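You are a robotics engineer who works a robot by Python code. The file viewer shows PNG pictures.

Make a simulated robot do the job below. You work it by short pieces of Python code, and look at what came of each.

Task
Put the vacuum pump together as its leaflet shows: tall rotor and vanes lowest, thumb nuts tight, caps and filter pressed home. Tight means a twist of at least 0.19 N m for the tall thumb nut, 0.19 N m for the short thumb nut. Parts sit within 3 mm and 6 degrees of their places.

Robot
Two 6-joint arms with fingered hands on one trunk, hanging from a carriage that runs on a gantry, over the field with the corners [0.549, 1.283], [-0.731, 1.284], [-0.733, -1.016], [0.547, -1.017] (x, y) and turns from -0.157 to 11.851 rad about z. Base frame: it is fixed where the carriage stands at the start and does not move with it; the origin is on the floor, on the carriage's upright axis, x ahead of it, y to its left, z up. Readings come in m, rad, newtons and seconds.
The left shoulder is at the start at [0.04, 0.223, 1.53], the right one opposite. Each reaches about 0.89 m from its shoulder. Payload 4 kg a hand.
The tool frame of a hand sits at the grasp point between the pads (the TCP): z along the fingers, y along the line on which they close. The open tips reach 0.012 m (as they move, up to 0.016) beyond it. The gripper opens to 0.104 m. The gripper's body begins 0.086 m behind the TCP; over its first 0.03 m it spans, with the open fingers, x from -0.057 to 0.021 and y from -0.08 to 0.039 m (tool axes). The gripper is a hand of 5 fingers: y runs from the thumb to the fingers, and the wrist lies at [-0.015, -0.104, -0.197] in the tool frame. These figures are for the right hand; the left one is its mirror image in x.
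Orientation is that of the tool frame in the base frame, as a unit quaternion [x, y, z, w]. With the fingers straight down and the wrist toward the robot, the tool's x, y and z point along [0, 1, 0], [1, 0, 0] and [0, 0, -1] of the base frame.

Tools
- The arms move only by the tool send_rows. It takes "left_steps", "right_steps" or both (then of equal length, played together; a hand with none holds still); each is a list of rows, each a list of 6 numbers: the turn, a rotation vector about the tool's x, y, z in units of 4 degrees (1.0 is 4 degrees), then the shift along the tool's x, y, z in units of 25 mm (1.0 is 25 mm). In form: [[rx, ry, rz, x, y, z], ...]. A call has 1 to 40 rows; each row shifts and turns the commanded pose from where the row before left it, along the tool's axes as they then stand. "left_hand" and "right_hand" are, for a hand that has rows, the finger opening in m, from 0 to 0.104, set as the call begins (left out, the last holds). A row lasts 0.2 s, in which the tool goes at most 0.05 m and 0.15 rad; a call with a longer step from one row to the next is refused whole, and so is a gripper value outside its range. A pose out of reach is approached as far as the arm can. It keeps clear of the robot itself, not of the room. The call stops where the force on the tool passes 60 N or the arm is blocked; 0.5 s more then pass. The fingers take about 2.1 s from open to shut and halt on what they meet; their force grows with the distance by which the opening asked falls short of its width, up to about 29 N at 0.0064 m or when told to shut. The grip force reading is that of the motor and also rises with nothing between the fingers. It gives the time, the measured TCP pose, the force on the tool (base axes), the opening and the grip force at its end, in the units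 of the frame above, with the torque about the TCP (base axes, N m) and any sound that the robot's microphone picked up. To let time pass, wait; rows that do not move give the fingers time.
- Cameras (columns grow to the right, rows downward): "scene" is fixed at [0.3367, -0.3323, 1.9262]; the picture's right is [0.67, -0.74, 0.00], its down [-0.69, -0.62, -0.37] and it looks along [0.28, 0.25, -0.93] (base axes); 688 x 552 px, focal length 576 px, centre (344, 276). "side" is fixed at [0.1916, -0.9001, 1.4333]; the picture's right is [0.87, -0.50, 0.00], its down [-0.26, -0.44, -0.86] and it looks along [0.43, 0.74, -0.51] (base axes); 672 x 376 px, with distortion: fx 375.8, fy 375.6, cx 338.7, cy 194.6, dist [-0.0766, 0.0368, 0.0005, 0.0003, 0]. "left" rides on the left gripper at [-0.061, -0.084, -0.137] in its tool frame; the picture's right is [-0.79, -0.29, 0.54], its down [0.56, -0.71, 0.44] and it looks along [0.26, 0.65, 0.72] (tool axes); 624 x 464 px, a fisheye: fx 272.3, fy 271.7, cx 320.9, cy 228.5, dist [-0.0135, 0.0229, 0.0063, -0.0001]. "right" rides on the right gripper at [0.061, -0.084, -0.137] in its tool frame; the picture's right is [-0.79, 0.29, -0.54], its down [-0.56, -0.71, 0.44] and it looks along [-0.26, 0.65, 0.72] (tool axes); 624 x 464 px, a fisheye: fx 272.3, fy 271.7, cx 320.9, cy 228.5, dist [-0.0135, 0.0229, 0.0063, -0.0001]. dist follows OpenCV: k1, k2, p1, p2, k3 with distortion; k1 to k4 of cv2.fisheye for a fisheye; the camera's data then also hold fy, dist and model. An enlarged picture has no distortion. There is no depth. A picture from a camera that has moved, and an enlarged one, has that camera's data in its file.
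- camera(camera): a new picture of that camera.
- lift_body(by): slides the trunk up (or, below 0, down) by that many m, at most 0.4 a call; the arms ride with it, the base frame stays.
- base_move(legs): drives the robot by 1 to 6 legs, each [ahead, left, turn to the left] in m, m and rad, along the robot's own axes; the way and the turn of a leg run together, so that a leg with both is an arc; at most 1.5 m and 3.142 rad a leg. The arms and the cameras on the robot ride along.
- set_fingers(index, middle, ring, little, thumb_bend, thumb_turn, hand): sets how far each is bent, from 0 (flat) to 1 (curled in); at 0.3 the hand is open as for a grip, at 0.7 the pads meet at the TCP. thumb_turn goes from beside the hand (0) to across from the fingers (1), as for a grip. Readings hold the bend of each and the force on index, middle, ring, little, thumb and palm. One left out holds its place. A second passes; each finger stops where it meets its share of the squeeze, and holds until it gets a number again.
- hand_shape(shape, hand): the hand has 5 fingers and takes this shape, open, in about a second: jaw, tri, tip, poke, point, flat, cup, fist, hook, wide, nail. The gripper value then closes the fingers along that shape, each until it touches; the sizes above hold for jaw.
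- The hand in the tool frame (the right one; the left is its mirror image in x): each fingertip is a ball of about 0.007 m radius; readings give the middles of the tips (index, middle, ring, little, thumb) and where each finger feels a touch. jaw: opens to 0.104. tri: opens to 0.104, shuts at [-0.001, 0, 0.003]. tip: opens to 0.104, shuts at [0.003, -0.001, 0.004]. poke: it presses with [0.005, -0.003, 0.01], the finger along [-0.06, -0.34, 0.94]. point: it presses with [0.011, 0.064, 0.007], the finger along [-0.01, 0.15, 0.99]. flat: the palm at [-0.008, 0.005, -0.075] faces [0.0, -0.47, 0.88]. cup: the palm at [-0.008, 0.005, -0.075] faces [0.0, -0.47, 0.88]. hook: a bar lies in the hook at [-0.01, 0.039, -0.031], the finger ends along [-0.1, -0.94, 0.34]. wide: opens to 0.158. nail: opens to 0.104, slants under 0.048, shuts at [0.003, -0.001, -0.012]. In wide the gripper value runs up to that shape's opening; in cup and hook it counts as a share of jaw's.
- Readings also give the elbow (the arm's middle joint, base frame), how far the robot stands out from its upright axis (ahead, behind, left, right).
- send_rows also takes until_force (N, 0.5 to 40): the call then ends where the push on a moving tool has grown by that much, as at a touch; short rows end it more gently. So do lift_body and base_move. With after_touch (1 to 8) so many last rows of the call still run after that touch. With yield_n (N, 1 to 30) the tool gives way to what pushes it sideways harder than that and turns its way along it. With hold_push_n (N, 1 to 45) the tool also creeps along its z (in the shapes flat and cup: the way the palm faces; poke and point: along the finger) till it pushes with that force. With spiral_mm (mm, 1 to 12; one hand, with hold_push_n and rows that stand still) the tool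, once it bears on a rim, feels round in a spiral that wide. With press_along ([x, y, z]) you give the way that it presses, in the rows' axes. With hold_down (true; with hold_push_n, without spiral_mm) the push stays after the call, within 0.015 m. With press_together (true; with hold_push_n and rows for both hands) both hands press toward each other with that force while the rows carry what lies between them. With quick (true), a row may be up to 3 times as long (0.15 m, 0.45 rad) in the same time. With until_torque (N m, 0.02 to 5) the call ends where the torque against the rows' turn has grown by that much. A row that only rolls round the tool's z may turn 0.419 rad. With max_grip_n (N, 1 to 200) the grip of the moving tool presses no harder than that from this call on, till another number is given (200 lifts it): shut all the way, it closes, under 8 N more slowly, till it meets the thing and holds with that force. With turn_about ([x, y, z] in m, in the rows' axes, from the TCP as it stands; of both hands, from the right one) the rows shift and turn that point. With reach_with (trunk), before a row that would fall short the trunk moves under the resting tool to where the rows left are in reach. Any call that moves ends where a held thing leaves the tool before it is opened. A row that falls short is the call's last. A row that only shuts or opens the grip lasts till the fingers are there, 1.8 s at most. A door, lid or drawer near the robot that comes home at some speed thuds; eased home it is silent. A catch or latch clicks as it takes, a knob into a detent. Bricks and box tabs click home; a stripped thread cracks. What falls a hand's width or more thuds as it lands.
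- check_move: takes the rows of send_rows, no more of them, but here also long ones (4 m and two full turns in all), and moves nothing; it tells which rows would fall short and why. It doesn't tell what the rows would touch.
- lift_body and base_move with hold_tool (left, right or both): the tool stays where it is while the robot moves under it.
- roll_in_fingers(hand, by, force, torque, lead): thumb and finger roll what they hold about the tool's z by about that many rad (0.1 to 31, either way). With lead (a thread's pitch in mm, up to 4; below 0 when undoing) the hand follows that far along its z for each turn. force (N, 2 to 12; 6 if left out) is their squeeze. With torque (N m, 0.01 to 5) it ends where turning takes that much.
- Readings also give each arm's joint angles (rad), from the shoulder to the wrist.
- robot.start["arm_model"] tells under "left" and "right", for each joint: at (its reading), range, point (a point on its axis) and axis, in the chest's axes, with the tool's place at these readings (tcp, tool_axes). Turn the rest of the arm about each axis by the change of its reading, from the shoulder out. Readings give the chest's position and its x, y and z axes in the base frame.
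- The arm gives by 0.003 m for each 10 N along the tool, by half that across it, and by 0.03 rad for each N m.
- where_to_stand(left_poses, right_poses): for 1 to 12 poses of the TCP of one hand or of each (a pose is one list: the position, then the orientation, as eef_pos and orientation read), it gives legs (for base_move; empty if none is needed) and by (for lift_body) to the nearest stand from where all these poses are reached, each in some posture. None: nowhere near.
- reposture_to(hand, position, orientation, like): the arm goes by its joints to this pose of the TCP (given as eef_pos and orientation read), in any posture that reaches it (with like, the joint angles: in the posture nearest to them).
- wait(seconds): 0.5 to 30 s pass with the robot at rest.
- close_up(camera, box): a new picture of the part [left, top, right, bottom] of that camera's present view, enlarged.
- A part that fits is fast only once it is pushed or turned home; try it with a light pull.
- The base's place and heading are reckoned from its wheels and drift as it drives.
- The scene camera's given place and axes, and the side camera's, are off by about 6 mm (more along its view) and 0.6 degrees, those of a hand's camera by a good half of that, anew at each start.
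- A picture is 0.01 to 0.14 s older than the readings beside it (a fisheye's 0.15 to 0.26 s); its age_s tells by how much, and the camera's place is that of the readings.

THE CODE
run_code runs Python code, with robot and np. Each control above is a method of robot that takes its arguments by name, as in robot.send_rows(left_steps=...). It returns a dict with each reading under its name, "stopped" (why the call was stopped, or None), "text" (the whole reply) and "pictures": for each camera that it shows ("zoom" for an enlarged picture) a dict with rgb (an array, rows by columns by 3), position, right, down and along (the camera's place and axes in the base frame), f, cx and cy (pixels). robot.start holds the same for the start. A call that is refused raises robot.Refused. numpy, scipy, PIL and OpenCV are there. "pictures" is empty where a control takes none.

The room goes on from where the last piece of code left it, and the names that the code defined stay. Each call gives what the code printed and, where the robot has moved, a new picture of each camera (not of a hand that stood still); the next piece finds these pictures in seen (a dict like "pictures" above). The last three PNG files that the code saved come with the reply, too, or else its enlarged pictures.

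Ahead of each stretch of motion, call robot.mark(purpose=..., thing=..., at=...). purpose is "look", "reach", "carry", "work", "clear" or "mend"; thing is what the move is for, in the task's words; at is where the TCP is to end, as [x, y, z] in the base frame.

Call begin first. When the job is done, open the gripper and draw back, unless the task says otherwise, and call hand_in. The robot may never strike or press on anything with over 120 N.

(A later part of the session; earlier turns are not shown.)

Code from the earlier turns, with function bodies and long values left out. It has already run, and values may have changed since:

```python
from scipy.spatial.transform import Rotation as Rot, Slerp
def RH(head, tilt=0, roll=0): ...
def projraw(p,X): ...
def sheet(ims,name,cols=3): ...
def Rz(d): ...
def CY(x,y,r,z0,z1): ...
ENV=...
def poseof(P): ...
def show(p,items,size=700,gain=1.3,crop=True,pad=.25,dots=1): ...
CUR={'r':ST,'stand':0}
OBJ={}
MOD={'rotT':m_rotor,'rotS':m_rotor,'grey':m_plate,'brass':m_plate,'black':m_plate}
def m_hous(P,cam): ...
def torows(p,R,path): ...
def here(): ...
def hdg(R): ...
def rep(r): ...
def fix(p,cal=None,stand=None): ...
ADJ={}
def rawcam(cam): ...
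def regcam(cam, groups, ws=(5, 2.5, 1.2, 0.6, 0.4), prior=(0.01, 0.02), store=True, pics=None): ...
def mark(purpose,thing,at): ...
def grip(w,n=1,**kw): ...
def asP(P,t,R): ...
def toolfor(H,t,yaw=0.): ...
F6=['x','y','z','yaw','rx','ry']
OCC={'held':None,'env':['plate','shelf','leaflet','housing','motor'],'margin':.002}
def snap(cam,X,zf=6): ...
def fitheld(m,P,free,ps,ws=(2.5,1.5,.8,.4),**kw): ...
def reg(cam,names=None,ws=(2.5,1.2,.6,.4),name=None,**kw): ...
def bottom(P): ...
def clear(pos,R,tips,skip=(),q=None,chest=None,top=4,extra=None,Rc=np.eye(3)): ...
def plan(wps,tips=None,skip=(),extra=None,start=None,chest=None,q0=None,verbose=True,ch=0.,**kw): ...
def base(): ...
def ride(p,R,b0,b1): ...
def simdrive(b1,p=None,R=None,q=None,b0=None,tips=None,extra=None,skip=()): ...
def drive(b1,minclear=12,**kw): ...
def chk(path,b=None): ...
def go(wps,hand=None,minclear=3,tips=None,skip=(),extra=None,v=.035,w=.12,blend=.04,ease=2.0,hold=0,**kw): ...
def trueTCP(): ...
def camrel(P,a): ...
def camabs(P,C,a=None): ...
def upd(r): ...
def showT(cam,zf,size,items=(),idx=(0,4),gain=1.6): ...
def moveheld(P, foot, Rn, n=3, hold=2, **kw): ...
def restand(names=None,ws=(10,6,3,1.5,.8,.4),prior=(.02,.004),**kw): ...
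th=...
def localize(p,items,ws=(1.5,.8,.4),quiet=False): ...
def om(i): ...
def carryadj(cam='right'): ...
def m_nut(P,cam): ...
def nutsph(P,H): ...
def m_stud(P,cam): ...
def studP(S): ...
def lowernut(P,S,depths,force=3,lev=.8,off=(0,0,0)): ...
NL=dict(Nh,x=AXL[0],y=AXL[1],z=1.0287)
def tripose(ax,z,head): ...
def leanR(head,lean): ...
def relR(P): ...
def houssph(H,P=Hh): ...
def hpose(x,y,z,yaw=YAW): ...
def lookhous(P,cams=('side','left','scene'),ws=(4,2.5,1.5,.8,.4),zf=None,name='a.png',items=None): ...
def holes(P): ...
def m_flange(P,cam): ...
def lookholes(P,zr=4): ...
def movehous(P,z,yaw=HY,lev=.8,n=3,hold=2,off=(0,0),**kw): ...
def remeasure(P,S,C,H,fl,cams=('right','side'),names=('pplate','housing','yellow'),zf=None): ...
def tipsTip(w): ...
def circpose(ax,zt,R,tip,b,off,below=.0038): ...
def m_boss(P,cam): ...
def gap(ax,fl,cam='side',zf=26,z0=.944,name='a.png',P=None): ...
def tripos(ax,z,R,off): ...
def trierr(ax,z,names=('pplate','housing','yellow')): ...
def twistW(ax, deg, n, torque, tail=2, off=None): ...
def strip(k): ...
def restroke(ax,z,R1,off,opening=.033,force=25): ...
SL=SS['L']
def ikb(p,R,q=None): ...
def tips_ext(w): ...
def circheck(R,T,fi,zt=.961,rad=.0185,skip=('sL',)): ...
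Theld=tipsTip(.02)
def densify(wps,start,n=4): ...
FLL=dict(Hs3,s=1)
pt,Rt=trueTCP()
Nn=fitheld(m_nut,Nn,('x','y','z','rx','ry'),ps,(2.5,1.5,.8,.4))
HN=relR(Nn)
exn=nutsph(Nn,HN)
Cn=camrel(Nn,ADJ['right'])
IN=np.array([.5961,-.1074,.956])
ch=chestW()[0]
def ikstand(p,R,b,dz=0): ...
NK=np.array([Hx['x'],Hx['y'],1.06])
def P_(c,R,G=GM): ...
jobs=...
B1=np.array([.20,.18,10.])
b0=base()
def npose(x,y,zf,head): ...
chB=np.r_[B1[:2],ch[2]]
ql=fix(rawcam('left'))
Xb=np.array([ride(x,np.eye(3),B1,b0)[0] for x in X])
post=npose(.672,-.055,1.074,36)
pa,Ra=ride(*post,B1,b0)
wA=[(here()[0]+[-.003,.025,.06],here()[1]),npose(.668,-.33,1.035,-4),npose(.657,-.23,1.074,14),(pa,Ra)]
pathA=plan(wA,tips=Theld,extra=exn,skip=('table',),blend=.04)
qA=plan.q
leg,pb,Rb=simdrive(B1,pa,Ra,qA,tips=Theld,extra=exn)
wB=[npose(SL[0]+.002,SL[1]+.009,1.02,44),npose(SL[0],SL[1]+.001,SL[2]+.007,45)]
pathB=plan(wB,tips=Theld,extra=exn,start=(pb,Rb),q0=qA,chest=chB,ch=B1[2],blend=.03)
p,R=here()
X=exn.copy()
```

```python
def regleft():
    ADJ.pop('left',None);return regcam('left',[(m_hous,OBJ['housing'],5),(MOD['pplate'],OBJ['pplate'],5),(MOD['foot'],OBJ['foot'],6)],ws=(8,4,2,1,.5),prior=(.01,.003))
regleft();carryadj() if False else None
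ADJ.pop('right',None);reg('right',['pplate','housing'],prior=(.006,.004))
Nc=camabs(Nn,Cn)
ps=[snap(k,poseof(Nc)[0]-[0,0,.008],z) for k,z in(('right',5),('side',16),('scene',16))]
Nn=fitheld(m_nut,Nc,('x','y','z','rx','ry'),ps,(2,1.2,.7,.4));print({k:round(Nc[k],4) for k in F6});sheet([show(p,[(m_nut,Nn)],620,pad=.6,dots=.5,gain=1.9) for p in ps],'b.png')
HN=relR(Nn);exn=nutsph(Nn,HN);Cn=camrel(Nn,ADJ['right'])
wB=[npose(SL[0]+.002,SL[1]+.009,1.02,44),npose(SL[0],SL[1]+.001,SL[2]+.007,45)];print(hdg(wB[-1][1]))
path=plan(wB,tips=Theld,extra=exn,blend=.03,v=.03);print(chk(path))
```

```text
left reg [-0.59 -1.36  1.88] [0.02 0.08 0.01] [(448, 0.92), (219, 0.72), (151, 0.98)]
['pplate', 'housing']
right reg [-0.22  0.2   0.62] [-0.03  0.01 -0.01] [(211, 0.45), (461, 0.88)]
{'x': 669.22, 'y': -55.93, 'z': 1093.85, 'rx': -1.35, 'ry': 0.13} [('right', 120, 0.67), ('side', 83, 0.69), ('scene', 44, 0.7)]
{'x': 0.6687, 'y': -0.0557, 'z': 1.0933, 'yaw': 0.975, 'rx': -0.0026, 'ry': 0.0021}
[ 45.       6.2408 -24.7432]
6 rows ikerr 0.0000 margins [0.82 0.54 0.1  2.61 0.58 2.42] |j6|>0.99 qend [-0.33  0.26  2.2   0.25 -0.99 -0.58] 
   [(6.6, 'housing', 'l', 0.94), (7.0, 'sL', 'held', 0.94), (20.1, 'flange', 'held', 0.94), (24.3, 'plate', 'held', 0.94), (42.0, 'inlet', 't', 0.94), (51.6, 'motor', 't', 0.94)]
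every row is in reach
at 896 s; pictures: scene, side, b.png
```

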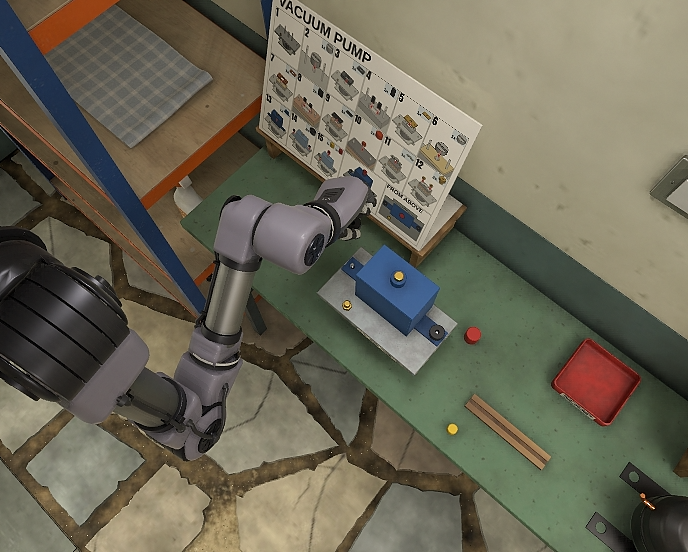

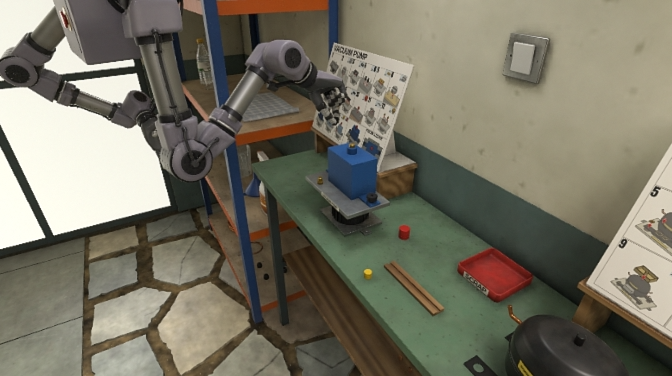

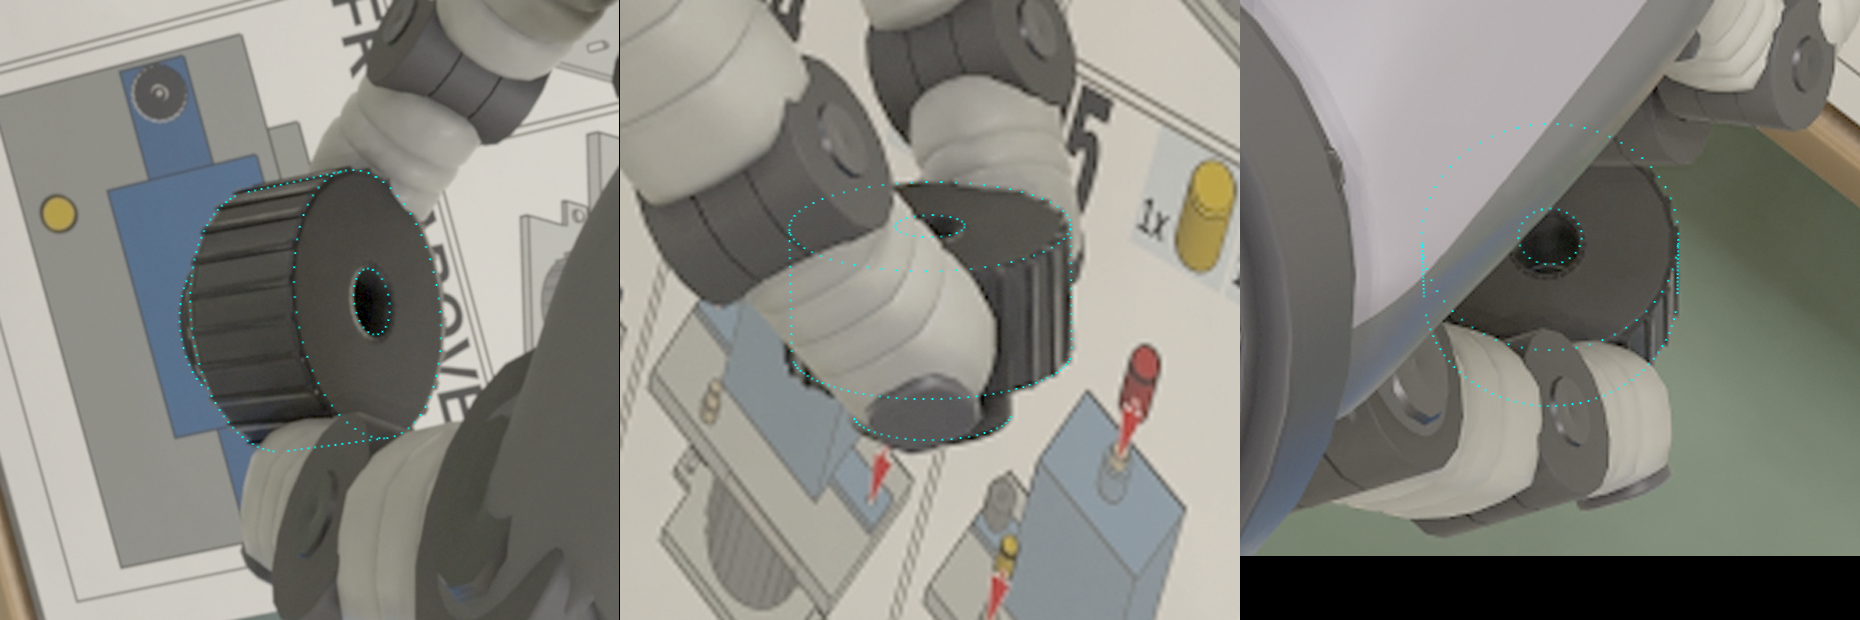

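```python
Nn=dict(Nn,rx=np.radians(-.6));HN=relR(Nn);exn=nutsph(Nn,HN);Cn=camrel(Nn,ADJ['right'])
wB=[npose(SL[0]+.002,SL[1]+.009,1.015,45),npose(SL[0],SL[1]+.002,SL[2]+.0075,46)]
go(wB,tips=Theld,extra=exn,blend=.03,v=.028,hold=2)
S=SL;Nc,Nn=remeasure(Nn,SL,Cn,HN,FLL,cams=('right','left'),names=('pplate','housing'),zf={'left':16})
```

```text
7 rows ikerr 0.0000 margins [0.83 0.53 0.1  2.61 0.57 2.4 ] |j6|>1.00 qend [-0.33  0.26  2.2   0.26 -1.   -0.6 ] 
   [(7.5, 'sL', 'held', 0.94), (8.6, 'housing', 'l', 0.94), (20.6, 'flange', 'held', 0.94), (24.8, 'plate', 'held', 0.94), (42.9, 'inlet', 't', 0.94), (52.6, 'motor', 't', 0.94)]
t 897.8 stop:None W [ 0.6627 -0.0661  0.9804] [ 45.89   5.71 -25.57] F [-0.6, -0.9, -0.1] M [0.0, -0.02, 0.0] w 0.0208 ff [5.8, 0.0, 0.0, 0.0, 5.5, 0.1]
  > right joints allow a turn about the tool's z of: [1.222, -1.396]
  > stops so far: 2
  miss mm [ 0.96 -1.03 -0.62] deg [-0.22 -0.09 -0.13]
['housing']
right reg [3.67 2.43 3.29] [-0.47  2.07 -0.74] [(231, 0.78)]
left reg [-1.02 -1.53  2.52] [ 0.1   0.12 -0.03] [(346, 0.89), (217, 0.73), (148, 0.98)]
by camera [1.32 1.55 5.81] [-0.67  1.99] by reading [1.   0.91 6.86]
right local shift mm [-0.09 -0.23] 134 0.73
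left local shift mm [-0.89  0.35] 171 0.76
{'x': 659.54, 'y': -62.8, 'z': 979.4, 'rx': 0.48, 'ry': -1.12} [('right', 124, 0.65), ('left', 153, 0.67)]
foot-stud mm [0.89 2.1  6.01]
at 898 s; pictures: scene, right, side, a.png
```

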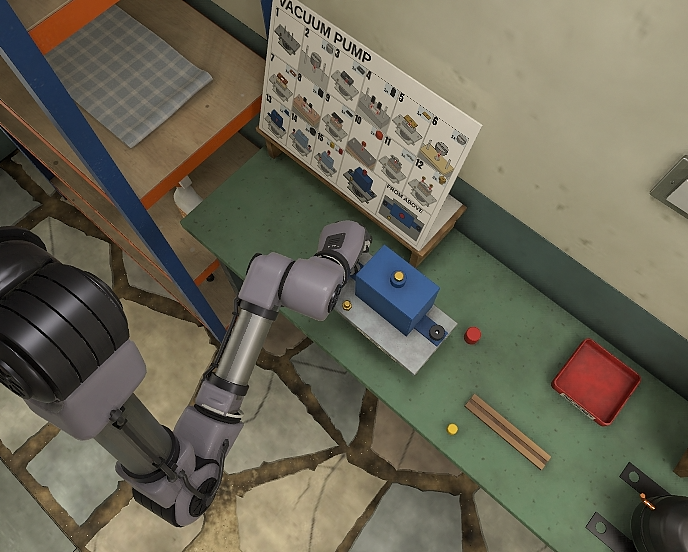

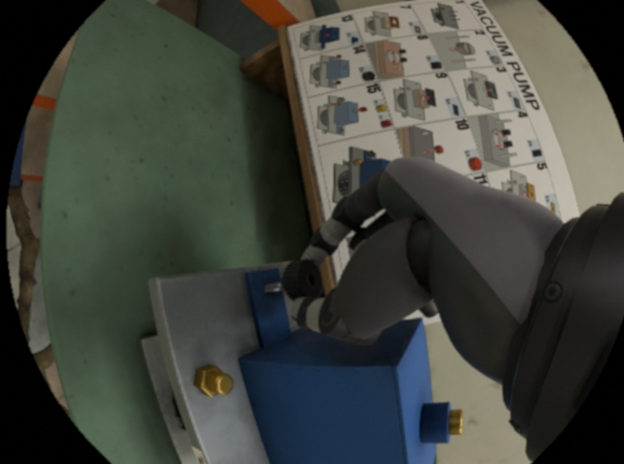

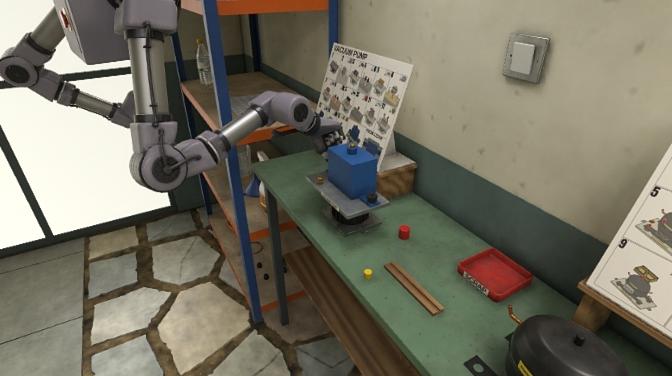

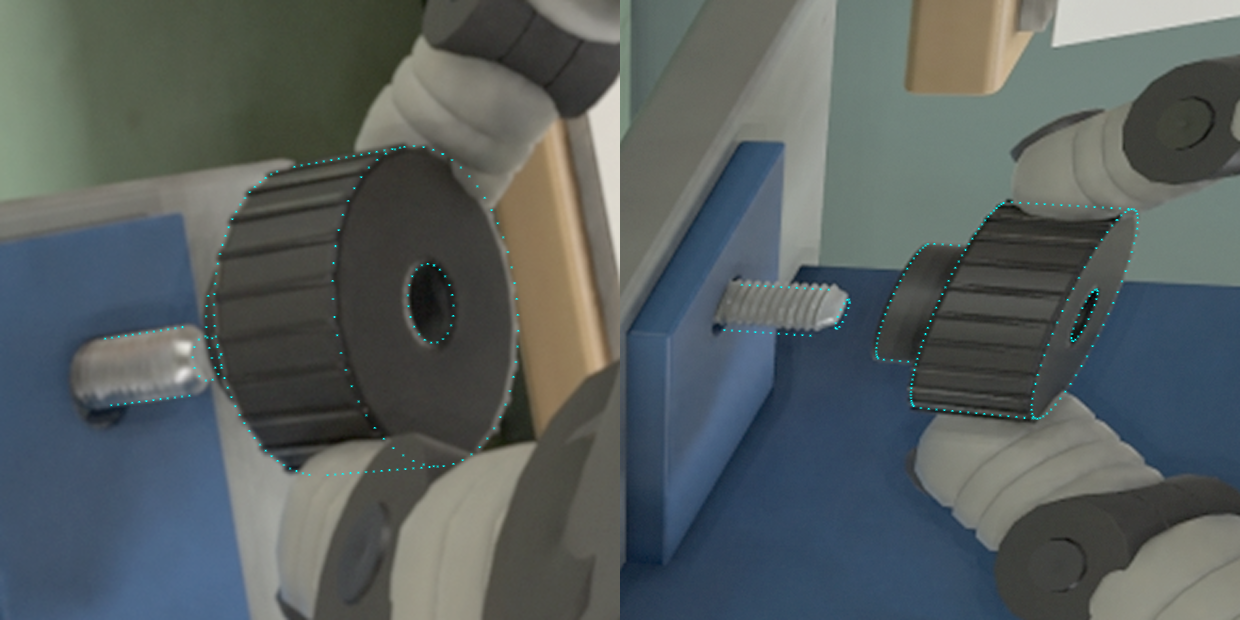

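```python
def relstud(P,S,cams=(('right',5),('left',20)),name='a.png',names=('pplate','housing','foot'),C=None,H=None):
    if H is not None:
        p,R=here();Pr=asP(P,p+R@H[0],R@H[1]);X=nutsph(P,H);X[:,:3]=X[:,:3]@R.T+p;X[:,3]+=.001;OCC['held']=X;print('by reading',np.round((bottom(Pr)-S)*1000,2))
    ADJ.pop('right',None);reg('right',list(names),prior=(.006,.001),ws=(4,2.5,1.2,.6,.4));regleft()
    if C is not None: P=camabs(P,C);print('by camera',np.round((bottom(P)-S)*1000,2))
    c=(poseof(P)[0]+S-[0,0,.012])/2
    ps=[localize(localize(snap(k,c,z),[(m_flange,FLL),(m_stud,studP(S))],ws=(1.5,.8,.4),quiet=True),[(m_stud,studP(S))],ws=(.7,.4,.3)) for k,z in cams]
    P=fitheld(m_nut,P,('x','y','z','rx','ry'),ps,(2,1.2,.7,.4))
    sheet([show(p,[(m_nut,P),(m_stud,studP(S))],700,pad=.15,gain=1.7,dots=.5) for p in ps],name,2);print('foot-stud mm',np.round((bottom(P)-S)*1000,2));return P
Nn=relstud(Nn,SL,name='b.png')
Cn=camrel(Nn,ADJ['right']);HN=relR(Nn)
t,Rn_=poseof(Nn);Rgoal=Rot.from_rotvec([Nn['rx']*.4,Nn['ry']*.4,0]).as_matrix()@Rz(np.degrees(Nn['yaw']))
moveheld(Nn,SL+[0,0,.002],Rgoal,until_force=3)
Nn=relstud(Nn,SL,C=Cn,H=HN)
```

```text
['housing', 'foot']
right reg [-0.44  0.21 -0.46] [-0.12  0.3  -0.11] [(269, 0.82), (123, 0.76)]
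left reg [-1.02 -1.5   2.5 ] [ 0.09  0.12 -0.03] [(347, 0.9), (219, 0.72), (149, 0.97)]
right local shift mm [0.06 0.31] 31 0.9
left local shift mm [-1.14  0.44] 35 0.91
{'x': 658.85, 'y': -63.0, 'z': 979.86, 'rx': 0.49, 'ry': -1.17} [('right', 129, 0.7), ('left', 151, 0.75)]
foot-stud mm [0.21 1.91 6.46]
t 899.0 stop:None W [ 0.6627 -0.0674  0.9783] [ 45.85   5.29 -24.84] F [-0.7, -0.7, -0.4] M [0.0, 0.01, 0.02] w 0.0208 ff [5.8, 0.1, 0.0, 0.0, 5.4, 0.0]
  > right joints allow a turn about the tool's z of: [1.222, -1.396]
  > stops so far: 2
by reading [-0.05  0.67  4.42]
['pplate', 'housing', 'foot']
right reg [3.42 0.55 2.53] [0.21 1.56 0.01] [(50, 0.34), (167, 0.71), (123, 0.97)]
left reg [-0.62 -1.6   2.97] [ 0.1   0.19 -0.05] [(352, 0.89), (219, 0.72), (147, 0.99)]
by camera [0.82 0.86 2.96]
right local shift mm [0.04 0.75] 22 0.95
left local shift mm [-0.85 -0.44] 37 0.73
{'x': 664.16, 'y': -64.65, 'z': 975.33, 'rx': 1.2, 'ry': -4.61} [('right', 94, 0.69), ('left', 76, 0.47)]
foot-stud mm [6.59 0.47 1.99]
at 899 s; pictures: scene, right, side, b.png, a.png
```

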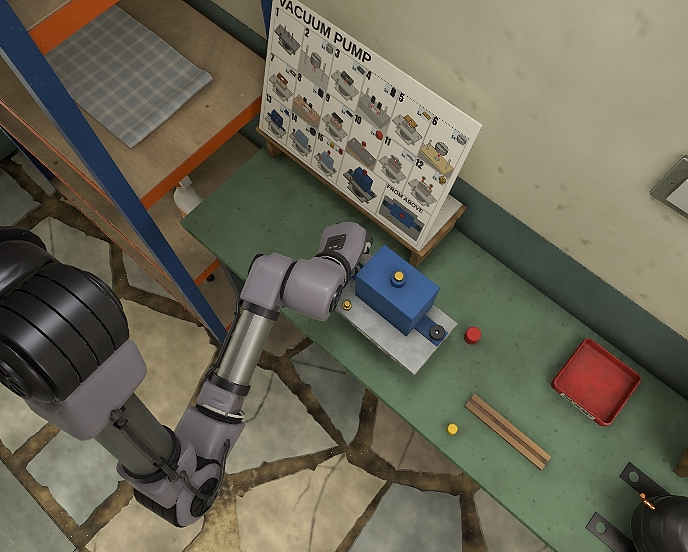

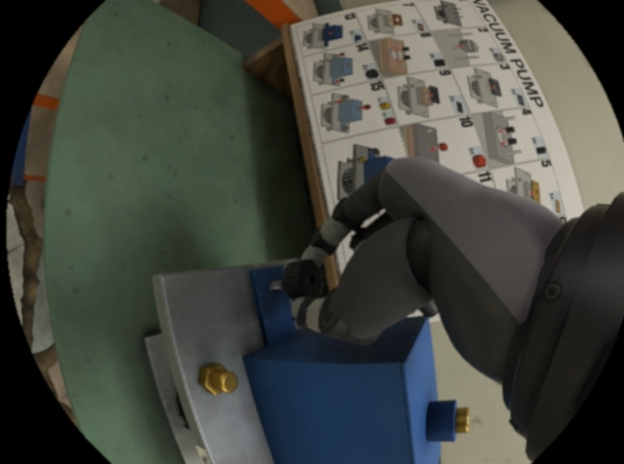

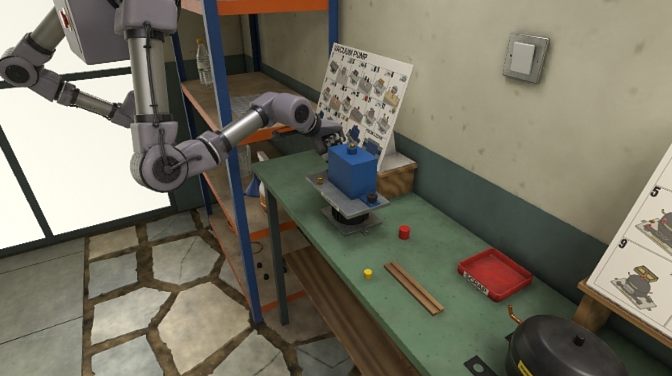

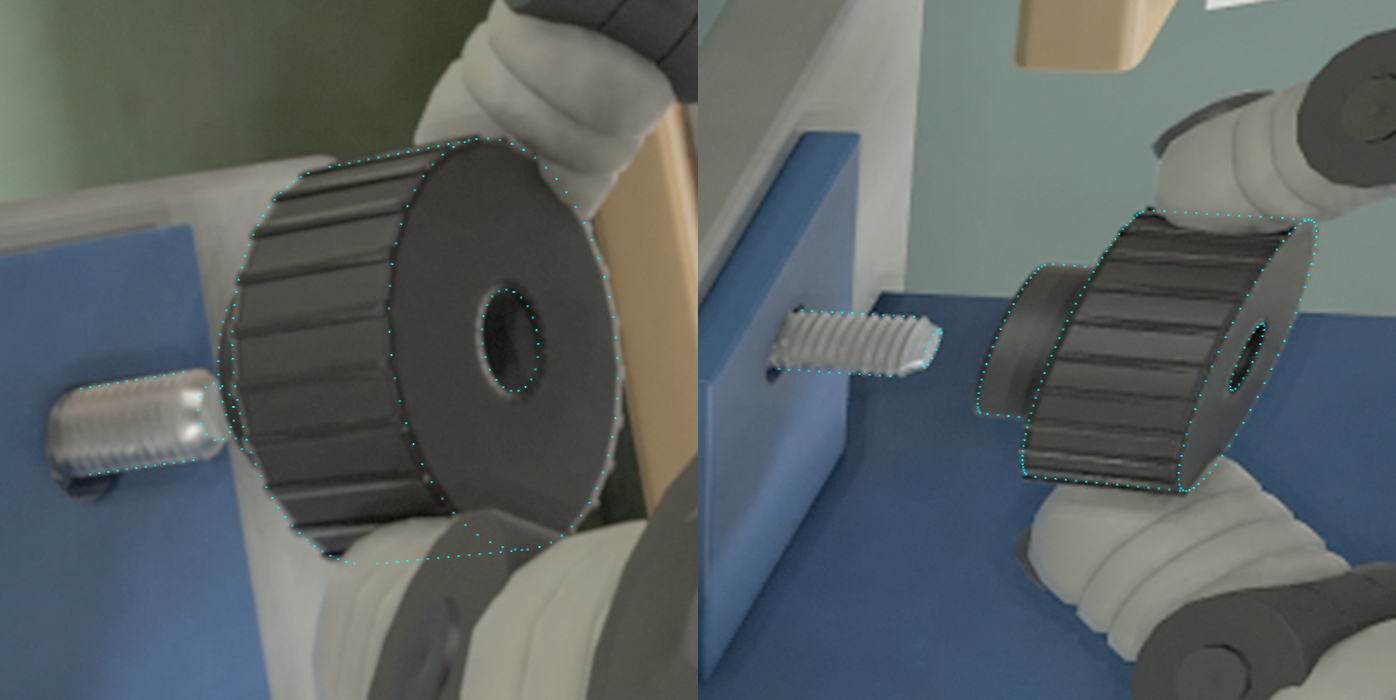

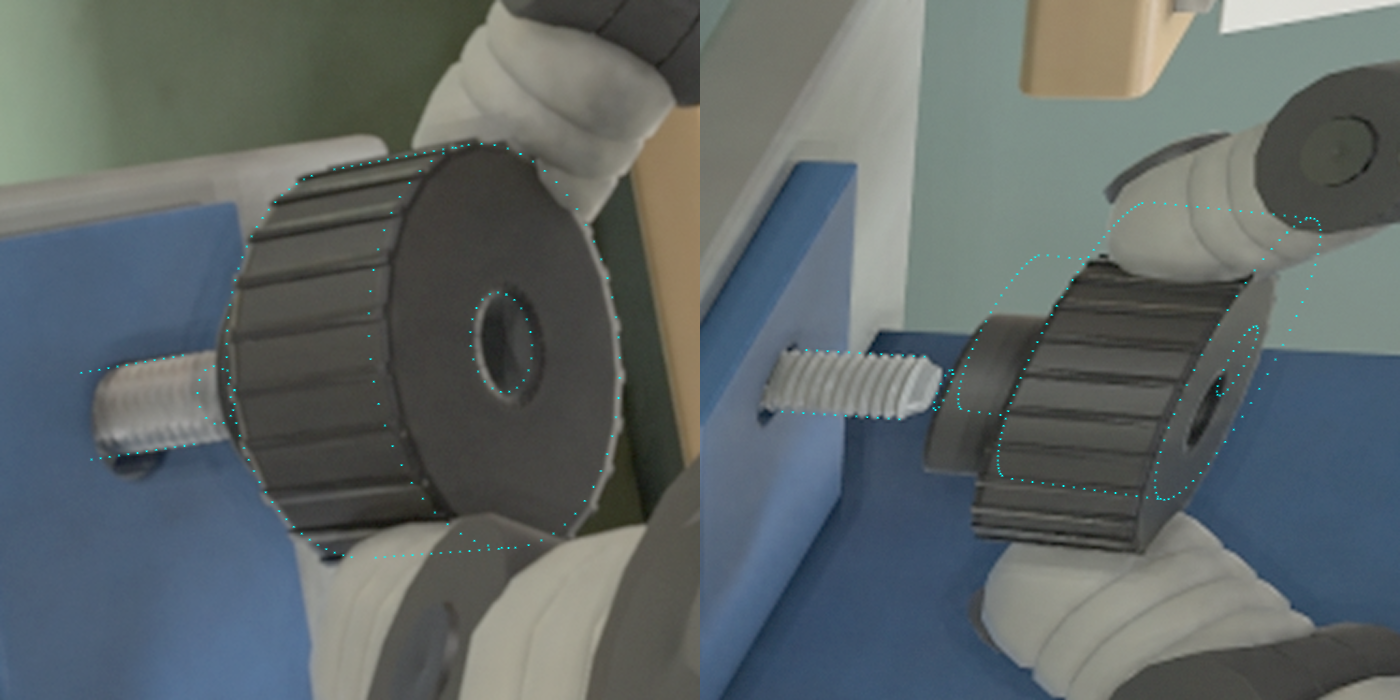

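```python
def relstud(P,S,cams=(('right',5),('left',20)),name='a.png',ws=(1.5,1,.6,.4),H=None,fl=None):
    fl=fl or FLL
    if H is not None:
        p,R=here();X=nutsph(P,H);X[:,:3]=X[:,:3]@R.T+p;X[:,3]+=.001;OCC['held']=X
    ADJ.pop('right',None);regcam('right',[(m_flange,fl,3.5),(m_hous,OBJ['housing'],2.5)],prior=(.006,.0002),ws=(4,2.5,1.2,.6,.4));regleft()
    c=(poseof(P)[0]+S-[0,0,.012])/2
    ps=[localize(localize(snap(k,c,z),[(m_flange,fl),(m_stud,studP(S))],ws=(1.5,.8,.4),quiet=True),[(m_stud,studP(S))],ws=(.6,.4,.3)) for k,z in cams]
    P=fitheld(m_nut,P,('x','y','z'),ps,ws,quiet=True);P=fitheld(m_nut,P,('x','y','z','rx','ry'),ps,(.7,.4));relstud.ps=ps
    sheet([show(p,[(m_nut,P),(m_stud,studP(S))],700,pad=.15,gain=1.7,dots=.5) for p in ps],name,2);print('foot-stud mm',np.round((bottom(P)-S)*1000,2));return P
Nn=relstud(dict(Nn,x=SL[0],y=SL[1],z=SL[2]+.0178+.0022,rx=.003,ry=-.008),SL,H=HN)
```

```text
right reg [-1.5   1.1  -1.81] [-0.  0. -0.] [(61, 0.72), (253, 0.75)]
left reg [-0.7  -1.63  2.96] [ 0.1   0.19 -0.04] [(352, 0.9), (219, 0.73), (148, 0.98)]
right local shift mm [0.63 4.82] 24 0.92
left local shift mm [ 0.13 -0.37] 22 0.68
{'x': 658.83, 'y': -64.46, 'z': 975.25, 'rx': 0.1, 'ry': -0.26} [('right', 41, 0.61), ('left', 150, 0.69)]
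foot-stud mm [-0.09  0.32  1.85]
at 899 s; pictures: a.png
```

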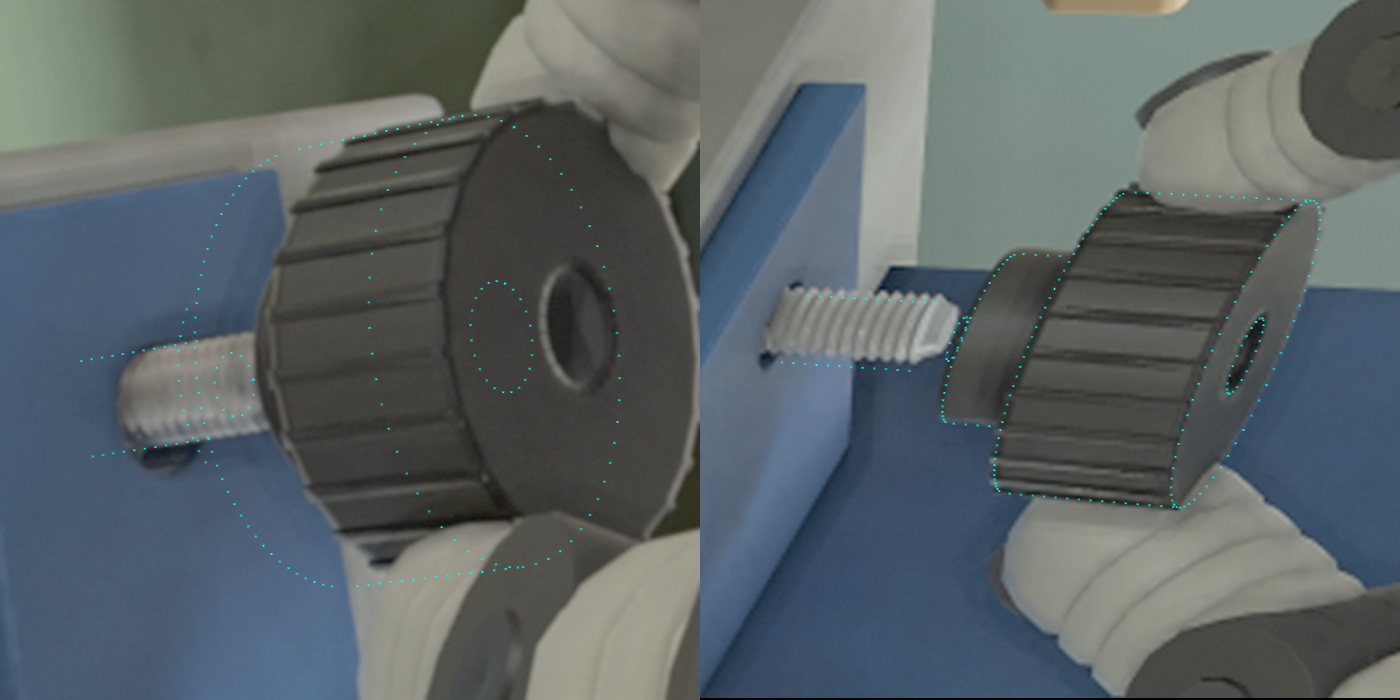

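```python
def lateral(mP,P,mS,PS,pics,name='a.png',ws=(2,1.2,.7,.4),wS=(1.2,.7,.4),size=700):
    # in each picture: slide part and peg along the picture's level sideways line and in z; combine the sideways offsets
    U=[];D=[];Z=[];ims=[]
    for p in pics:
        q=fix(p);v=poseof(PS)[0]-q['position'];u=np.array([-v[1],v[0]])/np.hypot(v[0],v[1]);out=[]
        for m,Q,free,w in((mP,P,('s','z'),ws),(mS,PS,('s',),wS)):
            def mm(Pp,cam,m=m,Q=Q):
                t,R=poseof(Q);d=R.T@np.r_[u*Pp['s'],Pp['dz']];return [c+d for c in m(Q,cam)]
            F=fitheld(mm,dict(Q,s=0.,dz=0.),('s','dz') if len(free)>1 else ('s',),[p],w,quiet=True)
            out.append(dict(Q,x=Q['x']+u[0]*F['s'],y=Q['y']+u[1]*F['s'],z=Q['z']+F['dz']))
        U.append(u);D.append(u@(bottom(out[0])-poseof(out[1])[0])[:2]);Z.append((bottom(out[0])-poseof(out[1])[0])[2])
        ims.append(show(p,[(mP,out[0]),(mS,out[1])],size,pad=.15,gain=1.7,dots=.5))
    U=np.array(U);d=np.linalg.lstsq(U,np.array(D),rcond=None)[0]
    print('dirs',np.round(U,2).tolist(),'offs',np.round(np.array(D)*1000,2),'z',np.round(np.array(Z)*1000,2),'-> d',np.round(d*1000,2));sheet(ims,name,len(ims));return d,np.array(Z)
c=SL+[0,0,.004]
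ps=[localize(snap(k,c,z),[(m_flange,FLL),(m_stud,studP(SL))],ws=(1.5,.8,.4)) for k,z in(('right',5),('left',20))]
d,Z=lateral(m_nut,Nn,m_stud,studP(SL),ps)
```

```text
right local shift mm [-0.15 -0.05] 143 0.9
left local shift mm [-0.61  0.26] 168 0.82
dirs [[0.07, 1.0], [0.79, 0.61]] offs [ 0.52 -0.58] z [1.79 2.21] -> d [-1.2   0.61]
at 899 s; pictures: a.png
```

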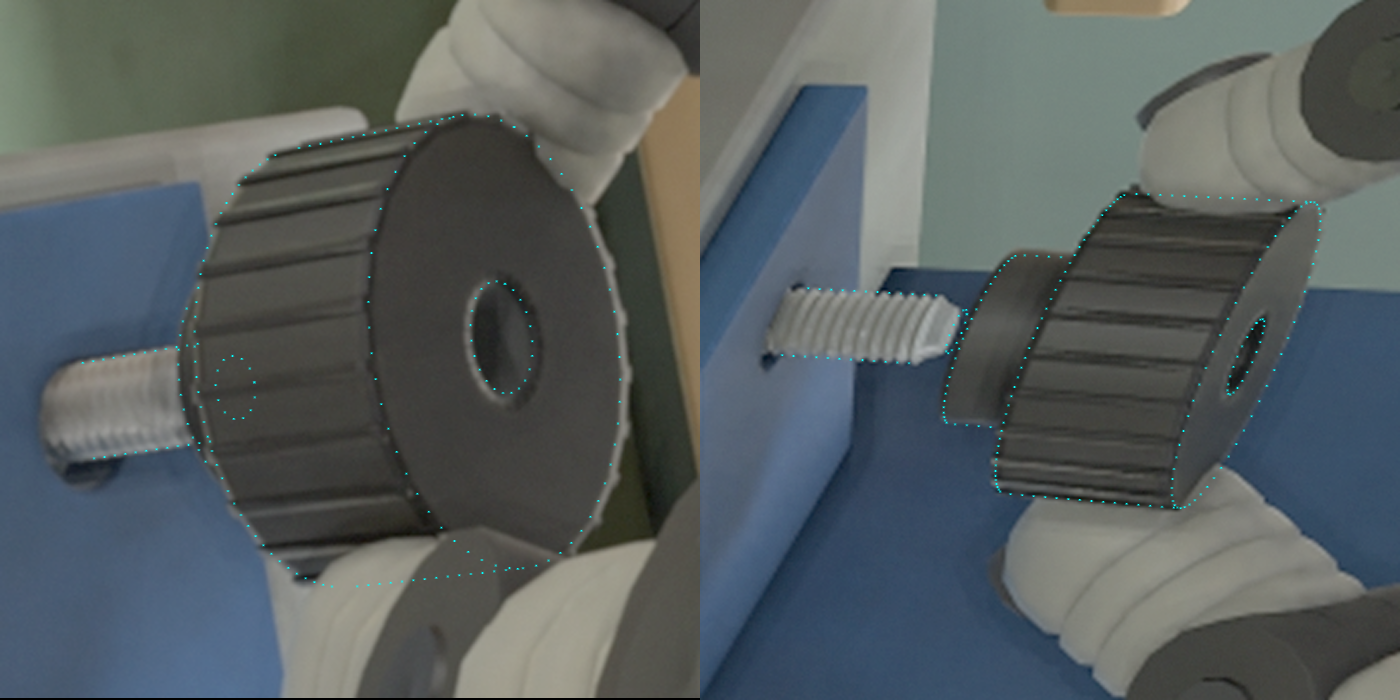

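```python
Nn=dict(Nn,x=SL[0]-.0009,y=SL[1]+.0005,z=SL[2]+.0178+.002,rx=0.,ry=0.);HN=relR(Nn)
lowernut(Nn,SL,[1,3,5,7,9,10.5],force=3)
p,R=here();Nn=asP(Nn,p+R@HN[0],R@HN[1]);print(np.round((bottom(Nn)-SL)*1000,2))
regleft();pl=localize(snap('left',SL+[0,0,-.002],20),[(m_flange,FLL)],ws=(1.5,.8,.4))
Nn=fitheld(m_nut,dict(Nn,x=SL[0],y=SL[1],rx=0,ry=0),('x','z'),[pl],(2,1.2,.7,.4));print(np.round((bottom(Nn)-SL)*1000,2))
sheet([show(pl,[(m_nut,Nn),(m_flange,FLL)],700,pad=.05,gain=1.7,dots=.5),snap('right',SL,5)['rgb']],'a.png',2)
```

```text
t 901.1 stop:stopped in row 8 (right hand): the force on the tool changed by as much as was asked; the commanded pose now lies on the row's line, as far along as the tool got W [ 0.6627 -0.0686  0.9667] [ 45.73   5.41 -25.06] F [1.4, -0.4, -0.8] M [0.01, 0.01, -0.02] w 0.0201 ff [5.7, 0.0, 0.1, 0.1, 5.1, 0.0]
  > right joints allow a turn about the tool's z of: [1.396, -1.396]
  > stops so far: 2
  > stopped in row 8 (right hand): the force on the tool changed by as much as was asked; the commanded pose now lies on the row's line, as far along as the tool got
foot below tip mm (by reading) [0.9 0.7 9.6]
[-0.81 -0.71 -9.62]
left reg [-1.11 -1.79  2.9 ] [ 0.12  0.14 -0.01] [(332, 0.89), (218, 0.71), (150, 0.97)]
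left local shift mm [-0.74  0.36] 127 0.83
{'x': 659.94, 'z': 964.94} [('left', 150, 0.53)]
[ 0.94  0.   -8.46]
at 901 s; pictures: scene, right, side, a.png
```

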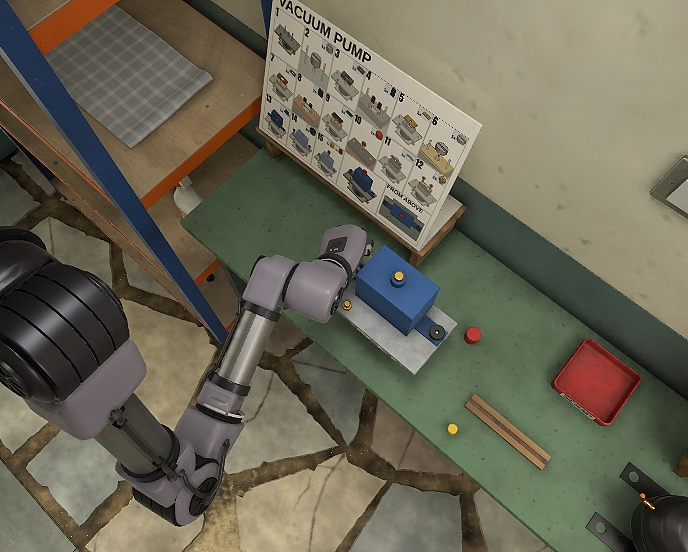

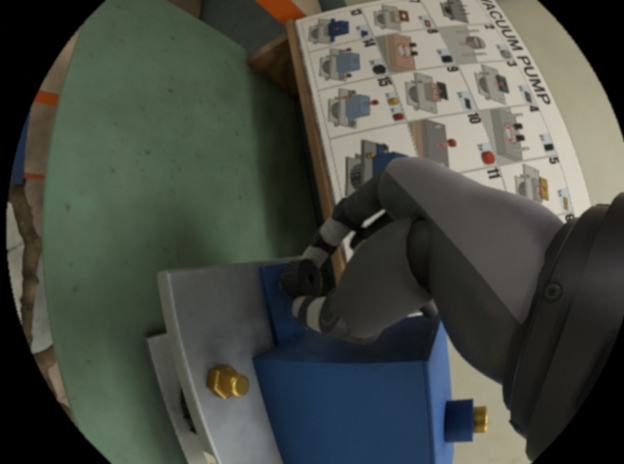

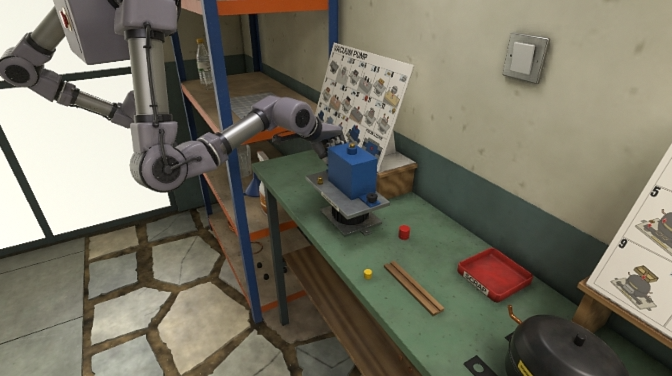

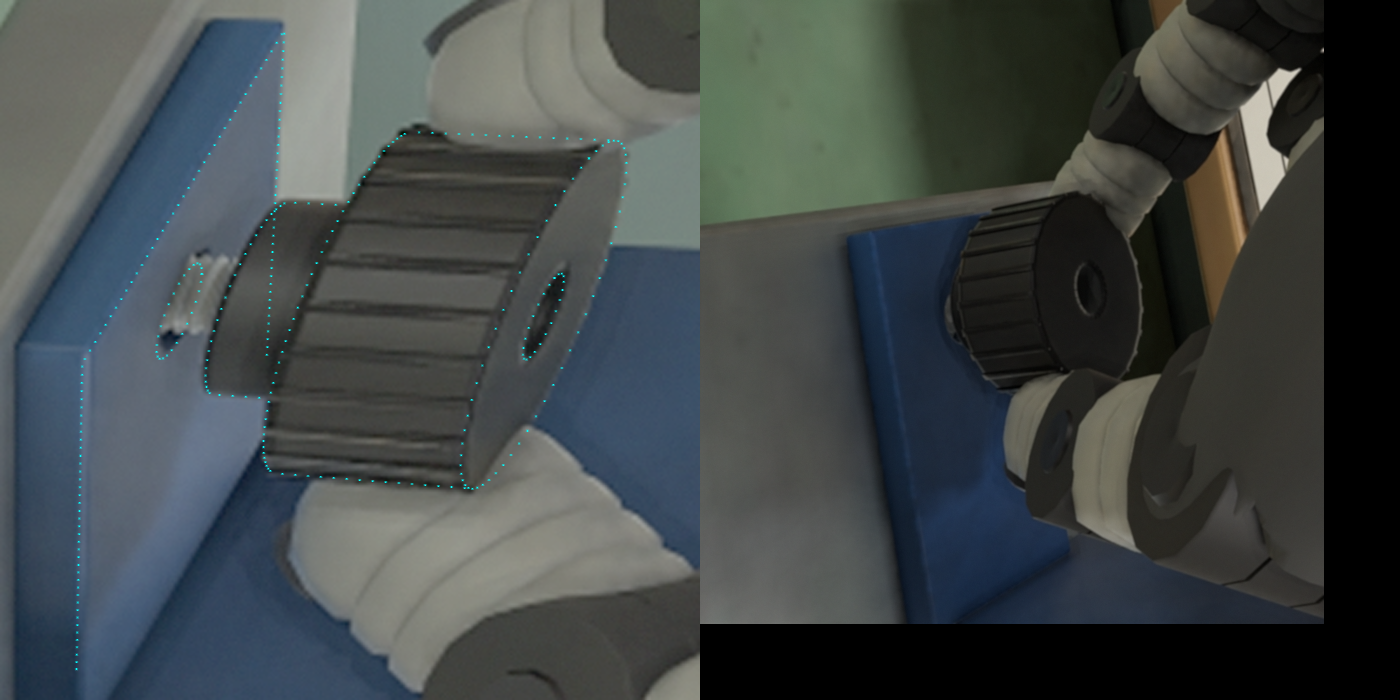

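```python
AXL2=np.array([SL[0]+.0002,SL[1]]);ENV['nutL']=CY(*AXL2,.0128,.947,.965);offL=np.array([0.,.0005,-.0005])
def thumb(w): return np.array([-.0004,-.0195-(w-.02)*.478,.0033-max(0,w-.055)*.04])
RCL=RH(60,-1,-2)
mark('work','short thumb nut',np.r_[AXL2,.9612]-RCL@thumb(.104))
grip(.034,1,max_grip_n=200)
p0,R0n=here();th0=p0+offL+R0n@np.array(CUR['r']['right_fingertips'][4]);d0=th0[:2]-AXL2;a0=np.degrees(np.arctan2(d0[1],d0[0]))%360;print('thumb at',a0,np.hypot(*d0)*1000,th0[2])
sl=Slerp([0,1],Rot.from_matrix([R0n,RCL]));pts=[];n=9
for k in range(1,n+1):
    s=k/n;w=min(.104,.034+.05*(.2*k+.15));a=np.radians(a0+(160-a0)*min(1,s*1.25));rad=np.hypot(*d0)+(.029-np.hypot(*d0))*min(1,s*2)
    R=sl(max(0,(k-1)/(n-1))).as_matrix();ball=np.r_[AXL2+rad*np.array([np.cos(a),np.sin(a)]),th0[2]+(.9615-th0[2])*s+.003*np.sin(np.pi*s)]
    pts.append((ball-offL-R@thumb(w),R))
    for ww in(w-.012,w+.012):
        T=tipsTip(min(.104,ww));T[4]=thumb(min(.104,ww));print(k,round(ww,3),clear(pts[-1][0]+offL,R,T,('sL',),top=3))
print(chk(pts))
```

```text
t 902.8 stop:None W [ 0.6628 -0.0703  0.9673] [ 45.73   5.41 -25.06] F [-0.3, -0.4, -0.1] M [0.02, 0.0, -0.01] w 0.0339 ff [0.0, 0.0, 0.0, 0.1, 0.0, 0.0]
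  > right joints allow a turn about the tool's z of: [1.396, -1.396]
  > stops so far: 2
  tips [[0.0082, 0.0237, 0.0037], [-0.0102, -0.0045, -0.0479], [-0.0261, -0.0067, -0.0554], [-0.0419, -0.0103, -0.0614], [0.0, -0.0245, 0.0031]] grip 0.0 bend [0.57, 0.93, 0.95, 0.96, 0.57, 1.0]
thumb at 242.14599063754815 26.3131407079163 0.9616937000625392
1 0.04 [(1.4, 'nutL', 't'), (12.7, 'housing', 't'), (13.7, 'flange', 't')]
1 0.064 [(6.6, 'housing', 't'), (12.8, 'nutL', 't'), (13.5, 'flange', 't')]
2 0.05 [(2.0, 'nutL', 't'), (14.3, 'flange', 't'), (16.3, 'housing', 't')]
2 0.074 [(10.1, 'housing', 't'), (13.4, 'nutL', 't'), (15.8, 'flange', 't')]
3 0.06 [(3.0, 'nutL', 't'), (15.0, 'flange', 't'), (18.8, 'plate', 't')]
3 0.084 [(13.8, 'nutL', 't'), (14.4, 'housing', 't'), (18.0, 'flange', 't')]
4 0.07 [(4.3, 'nutL', 't'), (16.0, 'flange', 't'), (19.0, 'plate', 't')]
4 0.094 [(13.9, 'nutL', 't'), (19.3, 'housing', 't'), (19.5, 'plate', 't')]
5 0.08 [(5.6, 'nutL', 't'), (16.4, 'flange', 't'), (18.9, 'plate', 't')]
5 0.103 [(13.4, 'nutL', 't'), (19.6, 'plate', 't'), (20.4, 'flange', 't')]
6 0.09 [(6.8, 'nutL', 't'), (16.0, 'flange', 't'), (18.5, 'plate', 't')]
6 0.114 [(9.8, 'nutL', 't'), (18.3, 'flange', 't'), (18.9, 'plate', 't')]
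7 0.092 [(8.1, 'nutL', 't'), (14.9, 'flange', 't'), (17.7, 'plate', 't')]
7 0.116 [(9.2, 'nutL', 't'), (16.7, 'flange', 't'), (18.2, 'plate', 't')]
8 0.092 [(8.5, 'nutL', 't'), (14.0, 'flange', 't'), (16.7, 'plate', 't')]
8 0.116 [(9.2, 'nutL', 't'), (15.7, 'flange', 't'), (17.2, 'plate', 't')]
9 0.092 [(8.7, 'nutL', 't'), (13.0, 'flange', 't'), (15.6, 'plate', 't')]
9 0.116 [(9.2, 'nutL', 't'), (14.8, 'flange', 't'), (16.2, 'plate', 't')]
Traceback (most recent call last):
  File "code435", line 14, in <module>
    print(chk(pts))
          ~~~^^^^^
  File "code44", line 3, in chk
    t=robot.check_move(right_steps=torows(*here(),path))['text'];return t.split('\n')[0]
                                   ~~~~~~^^^^^^^^^^^^^^
  File "code19", line 33, in torows
    rows.append([float(a) for a in np.r_[Rot.from_matrix(R.T@R1).as_rotvec()/rad(4),R.T@(p1-p)/.025]]);p,R=p1,R1
                                                                             ~~~^^^
TypeError: 'numpy.float64' object is not callable
at 903 s; pictures: scene, right, side
```

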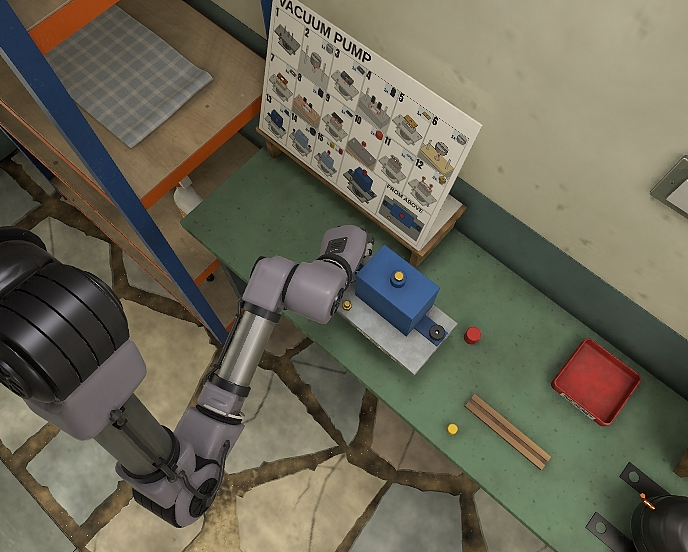

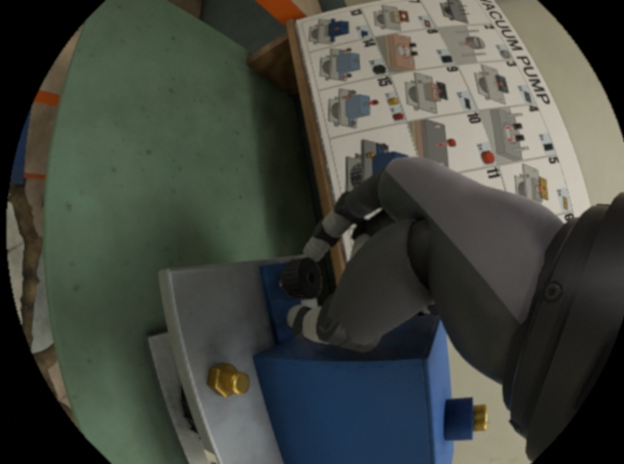

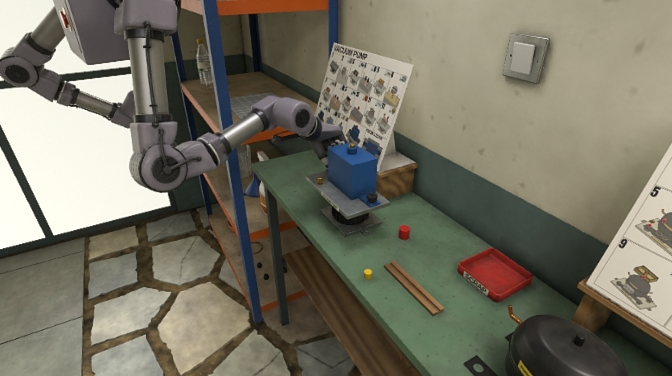

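```python
rad=np.radians
t=chk(pts);print(t);assert t.startswith('every')
r=upd(robot.send_rows(right_steps=torows(*here(),pts)+[[0.]*6]*2,right_hand=.104));rep(r);print(r['right_fingertips'],(here()[0]-pts[-1][0])*1000)
OCC['held']=None;ADJ.pop('right',None);reg('right',['pplate','housing','foot'],prior=(.006,.001),ws=(4,2.5,1.2,.6,.4));regleft()
pt,Rt=trueTCP();th=pt+Rt@np.array(r['right_fingertips'][4]);print('true-here',(pt-here()[0])*1000,hdg(Rt),'thumb rel axis',(th[:2]-AXL2)*1000,th[2])
NL=dict(Nn,x=AXL2[0],y=AXL2[1]);sheet([showT('left',14,640,[(m_nut,NL)],idx=(4,)),showT('right',3,640,[(m_nut,NL)],idx=(4,))],'a.png',2)
```

```text
every row is in reach
t 905.2 stop:None W [ 0.6627 -0.0001  0.9637] [60.1  -1.19 -2.22] F [0.7, -0.3, -0.3] M [0.01, 0.02, 0.04] w 0.0958 ff [0.0, 0.0, 0.0, 0.0, 0.0, 0.0]
  > right joints allow a turn about the tool's z of: [1.047, -0.873]
  > stops so far: 2
[[0.0111, 0.0582, 0.0026], [-0.0109, -0.0038, -0.0465], [-0.0261, -0.0067, -0.0554], [-0.0419, -0.0103, -0.0614], [-0.0001, -0.0586, 0.002]] [1.275  3.3136 1.416 ]
[]
Traceback (most recent call last):
  File "code436", line 4, in <module>
    OCC['held']=None;ADJ.pop('right',None);reg('right',['pplate','housing','foot'],prior=(.006,.001),ws=(4,2.5,1.2,.6,.4));regleft()
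                                           ~~~^^^^^^^^^^^^^^^^^^^^^^^^^^^^^^^^^^^^^^^^^^^^^^^^^^^^^^^^^^^^^^^^^^^^^^^^^^^^
  File "code31", line 46, in reg
    G=visible(cam,names or ['pump']+TABLE);print([g[3] for g in G]);pics=regcam(cam,[g[:3] for g in G],ws=ws,**kw)
                                                                         ~~~~~~^^^^^^^^^^^^^^^^^^^^^^^^^^^^^^^^^^^
  File "code24", line 32, in regcam
    n0=pics[0]['position'].copy();N0=orth(frame(p0));pos0=fix(pics[0])['position'].copy();Rc0=orth(frame(q0))
       ~~~~^^^
IndexError: list index out of range
at 905 s; pictures: scene, right, side
```

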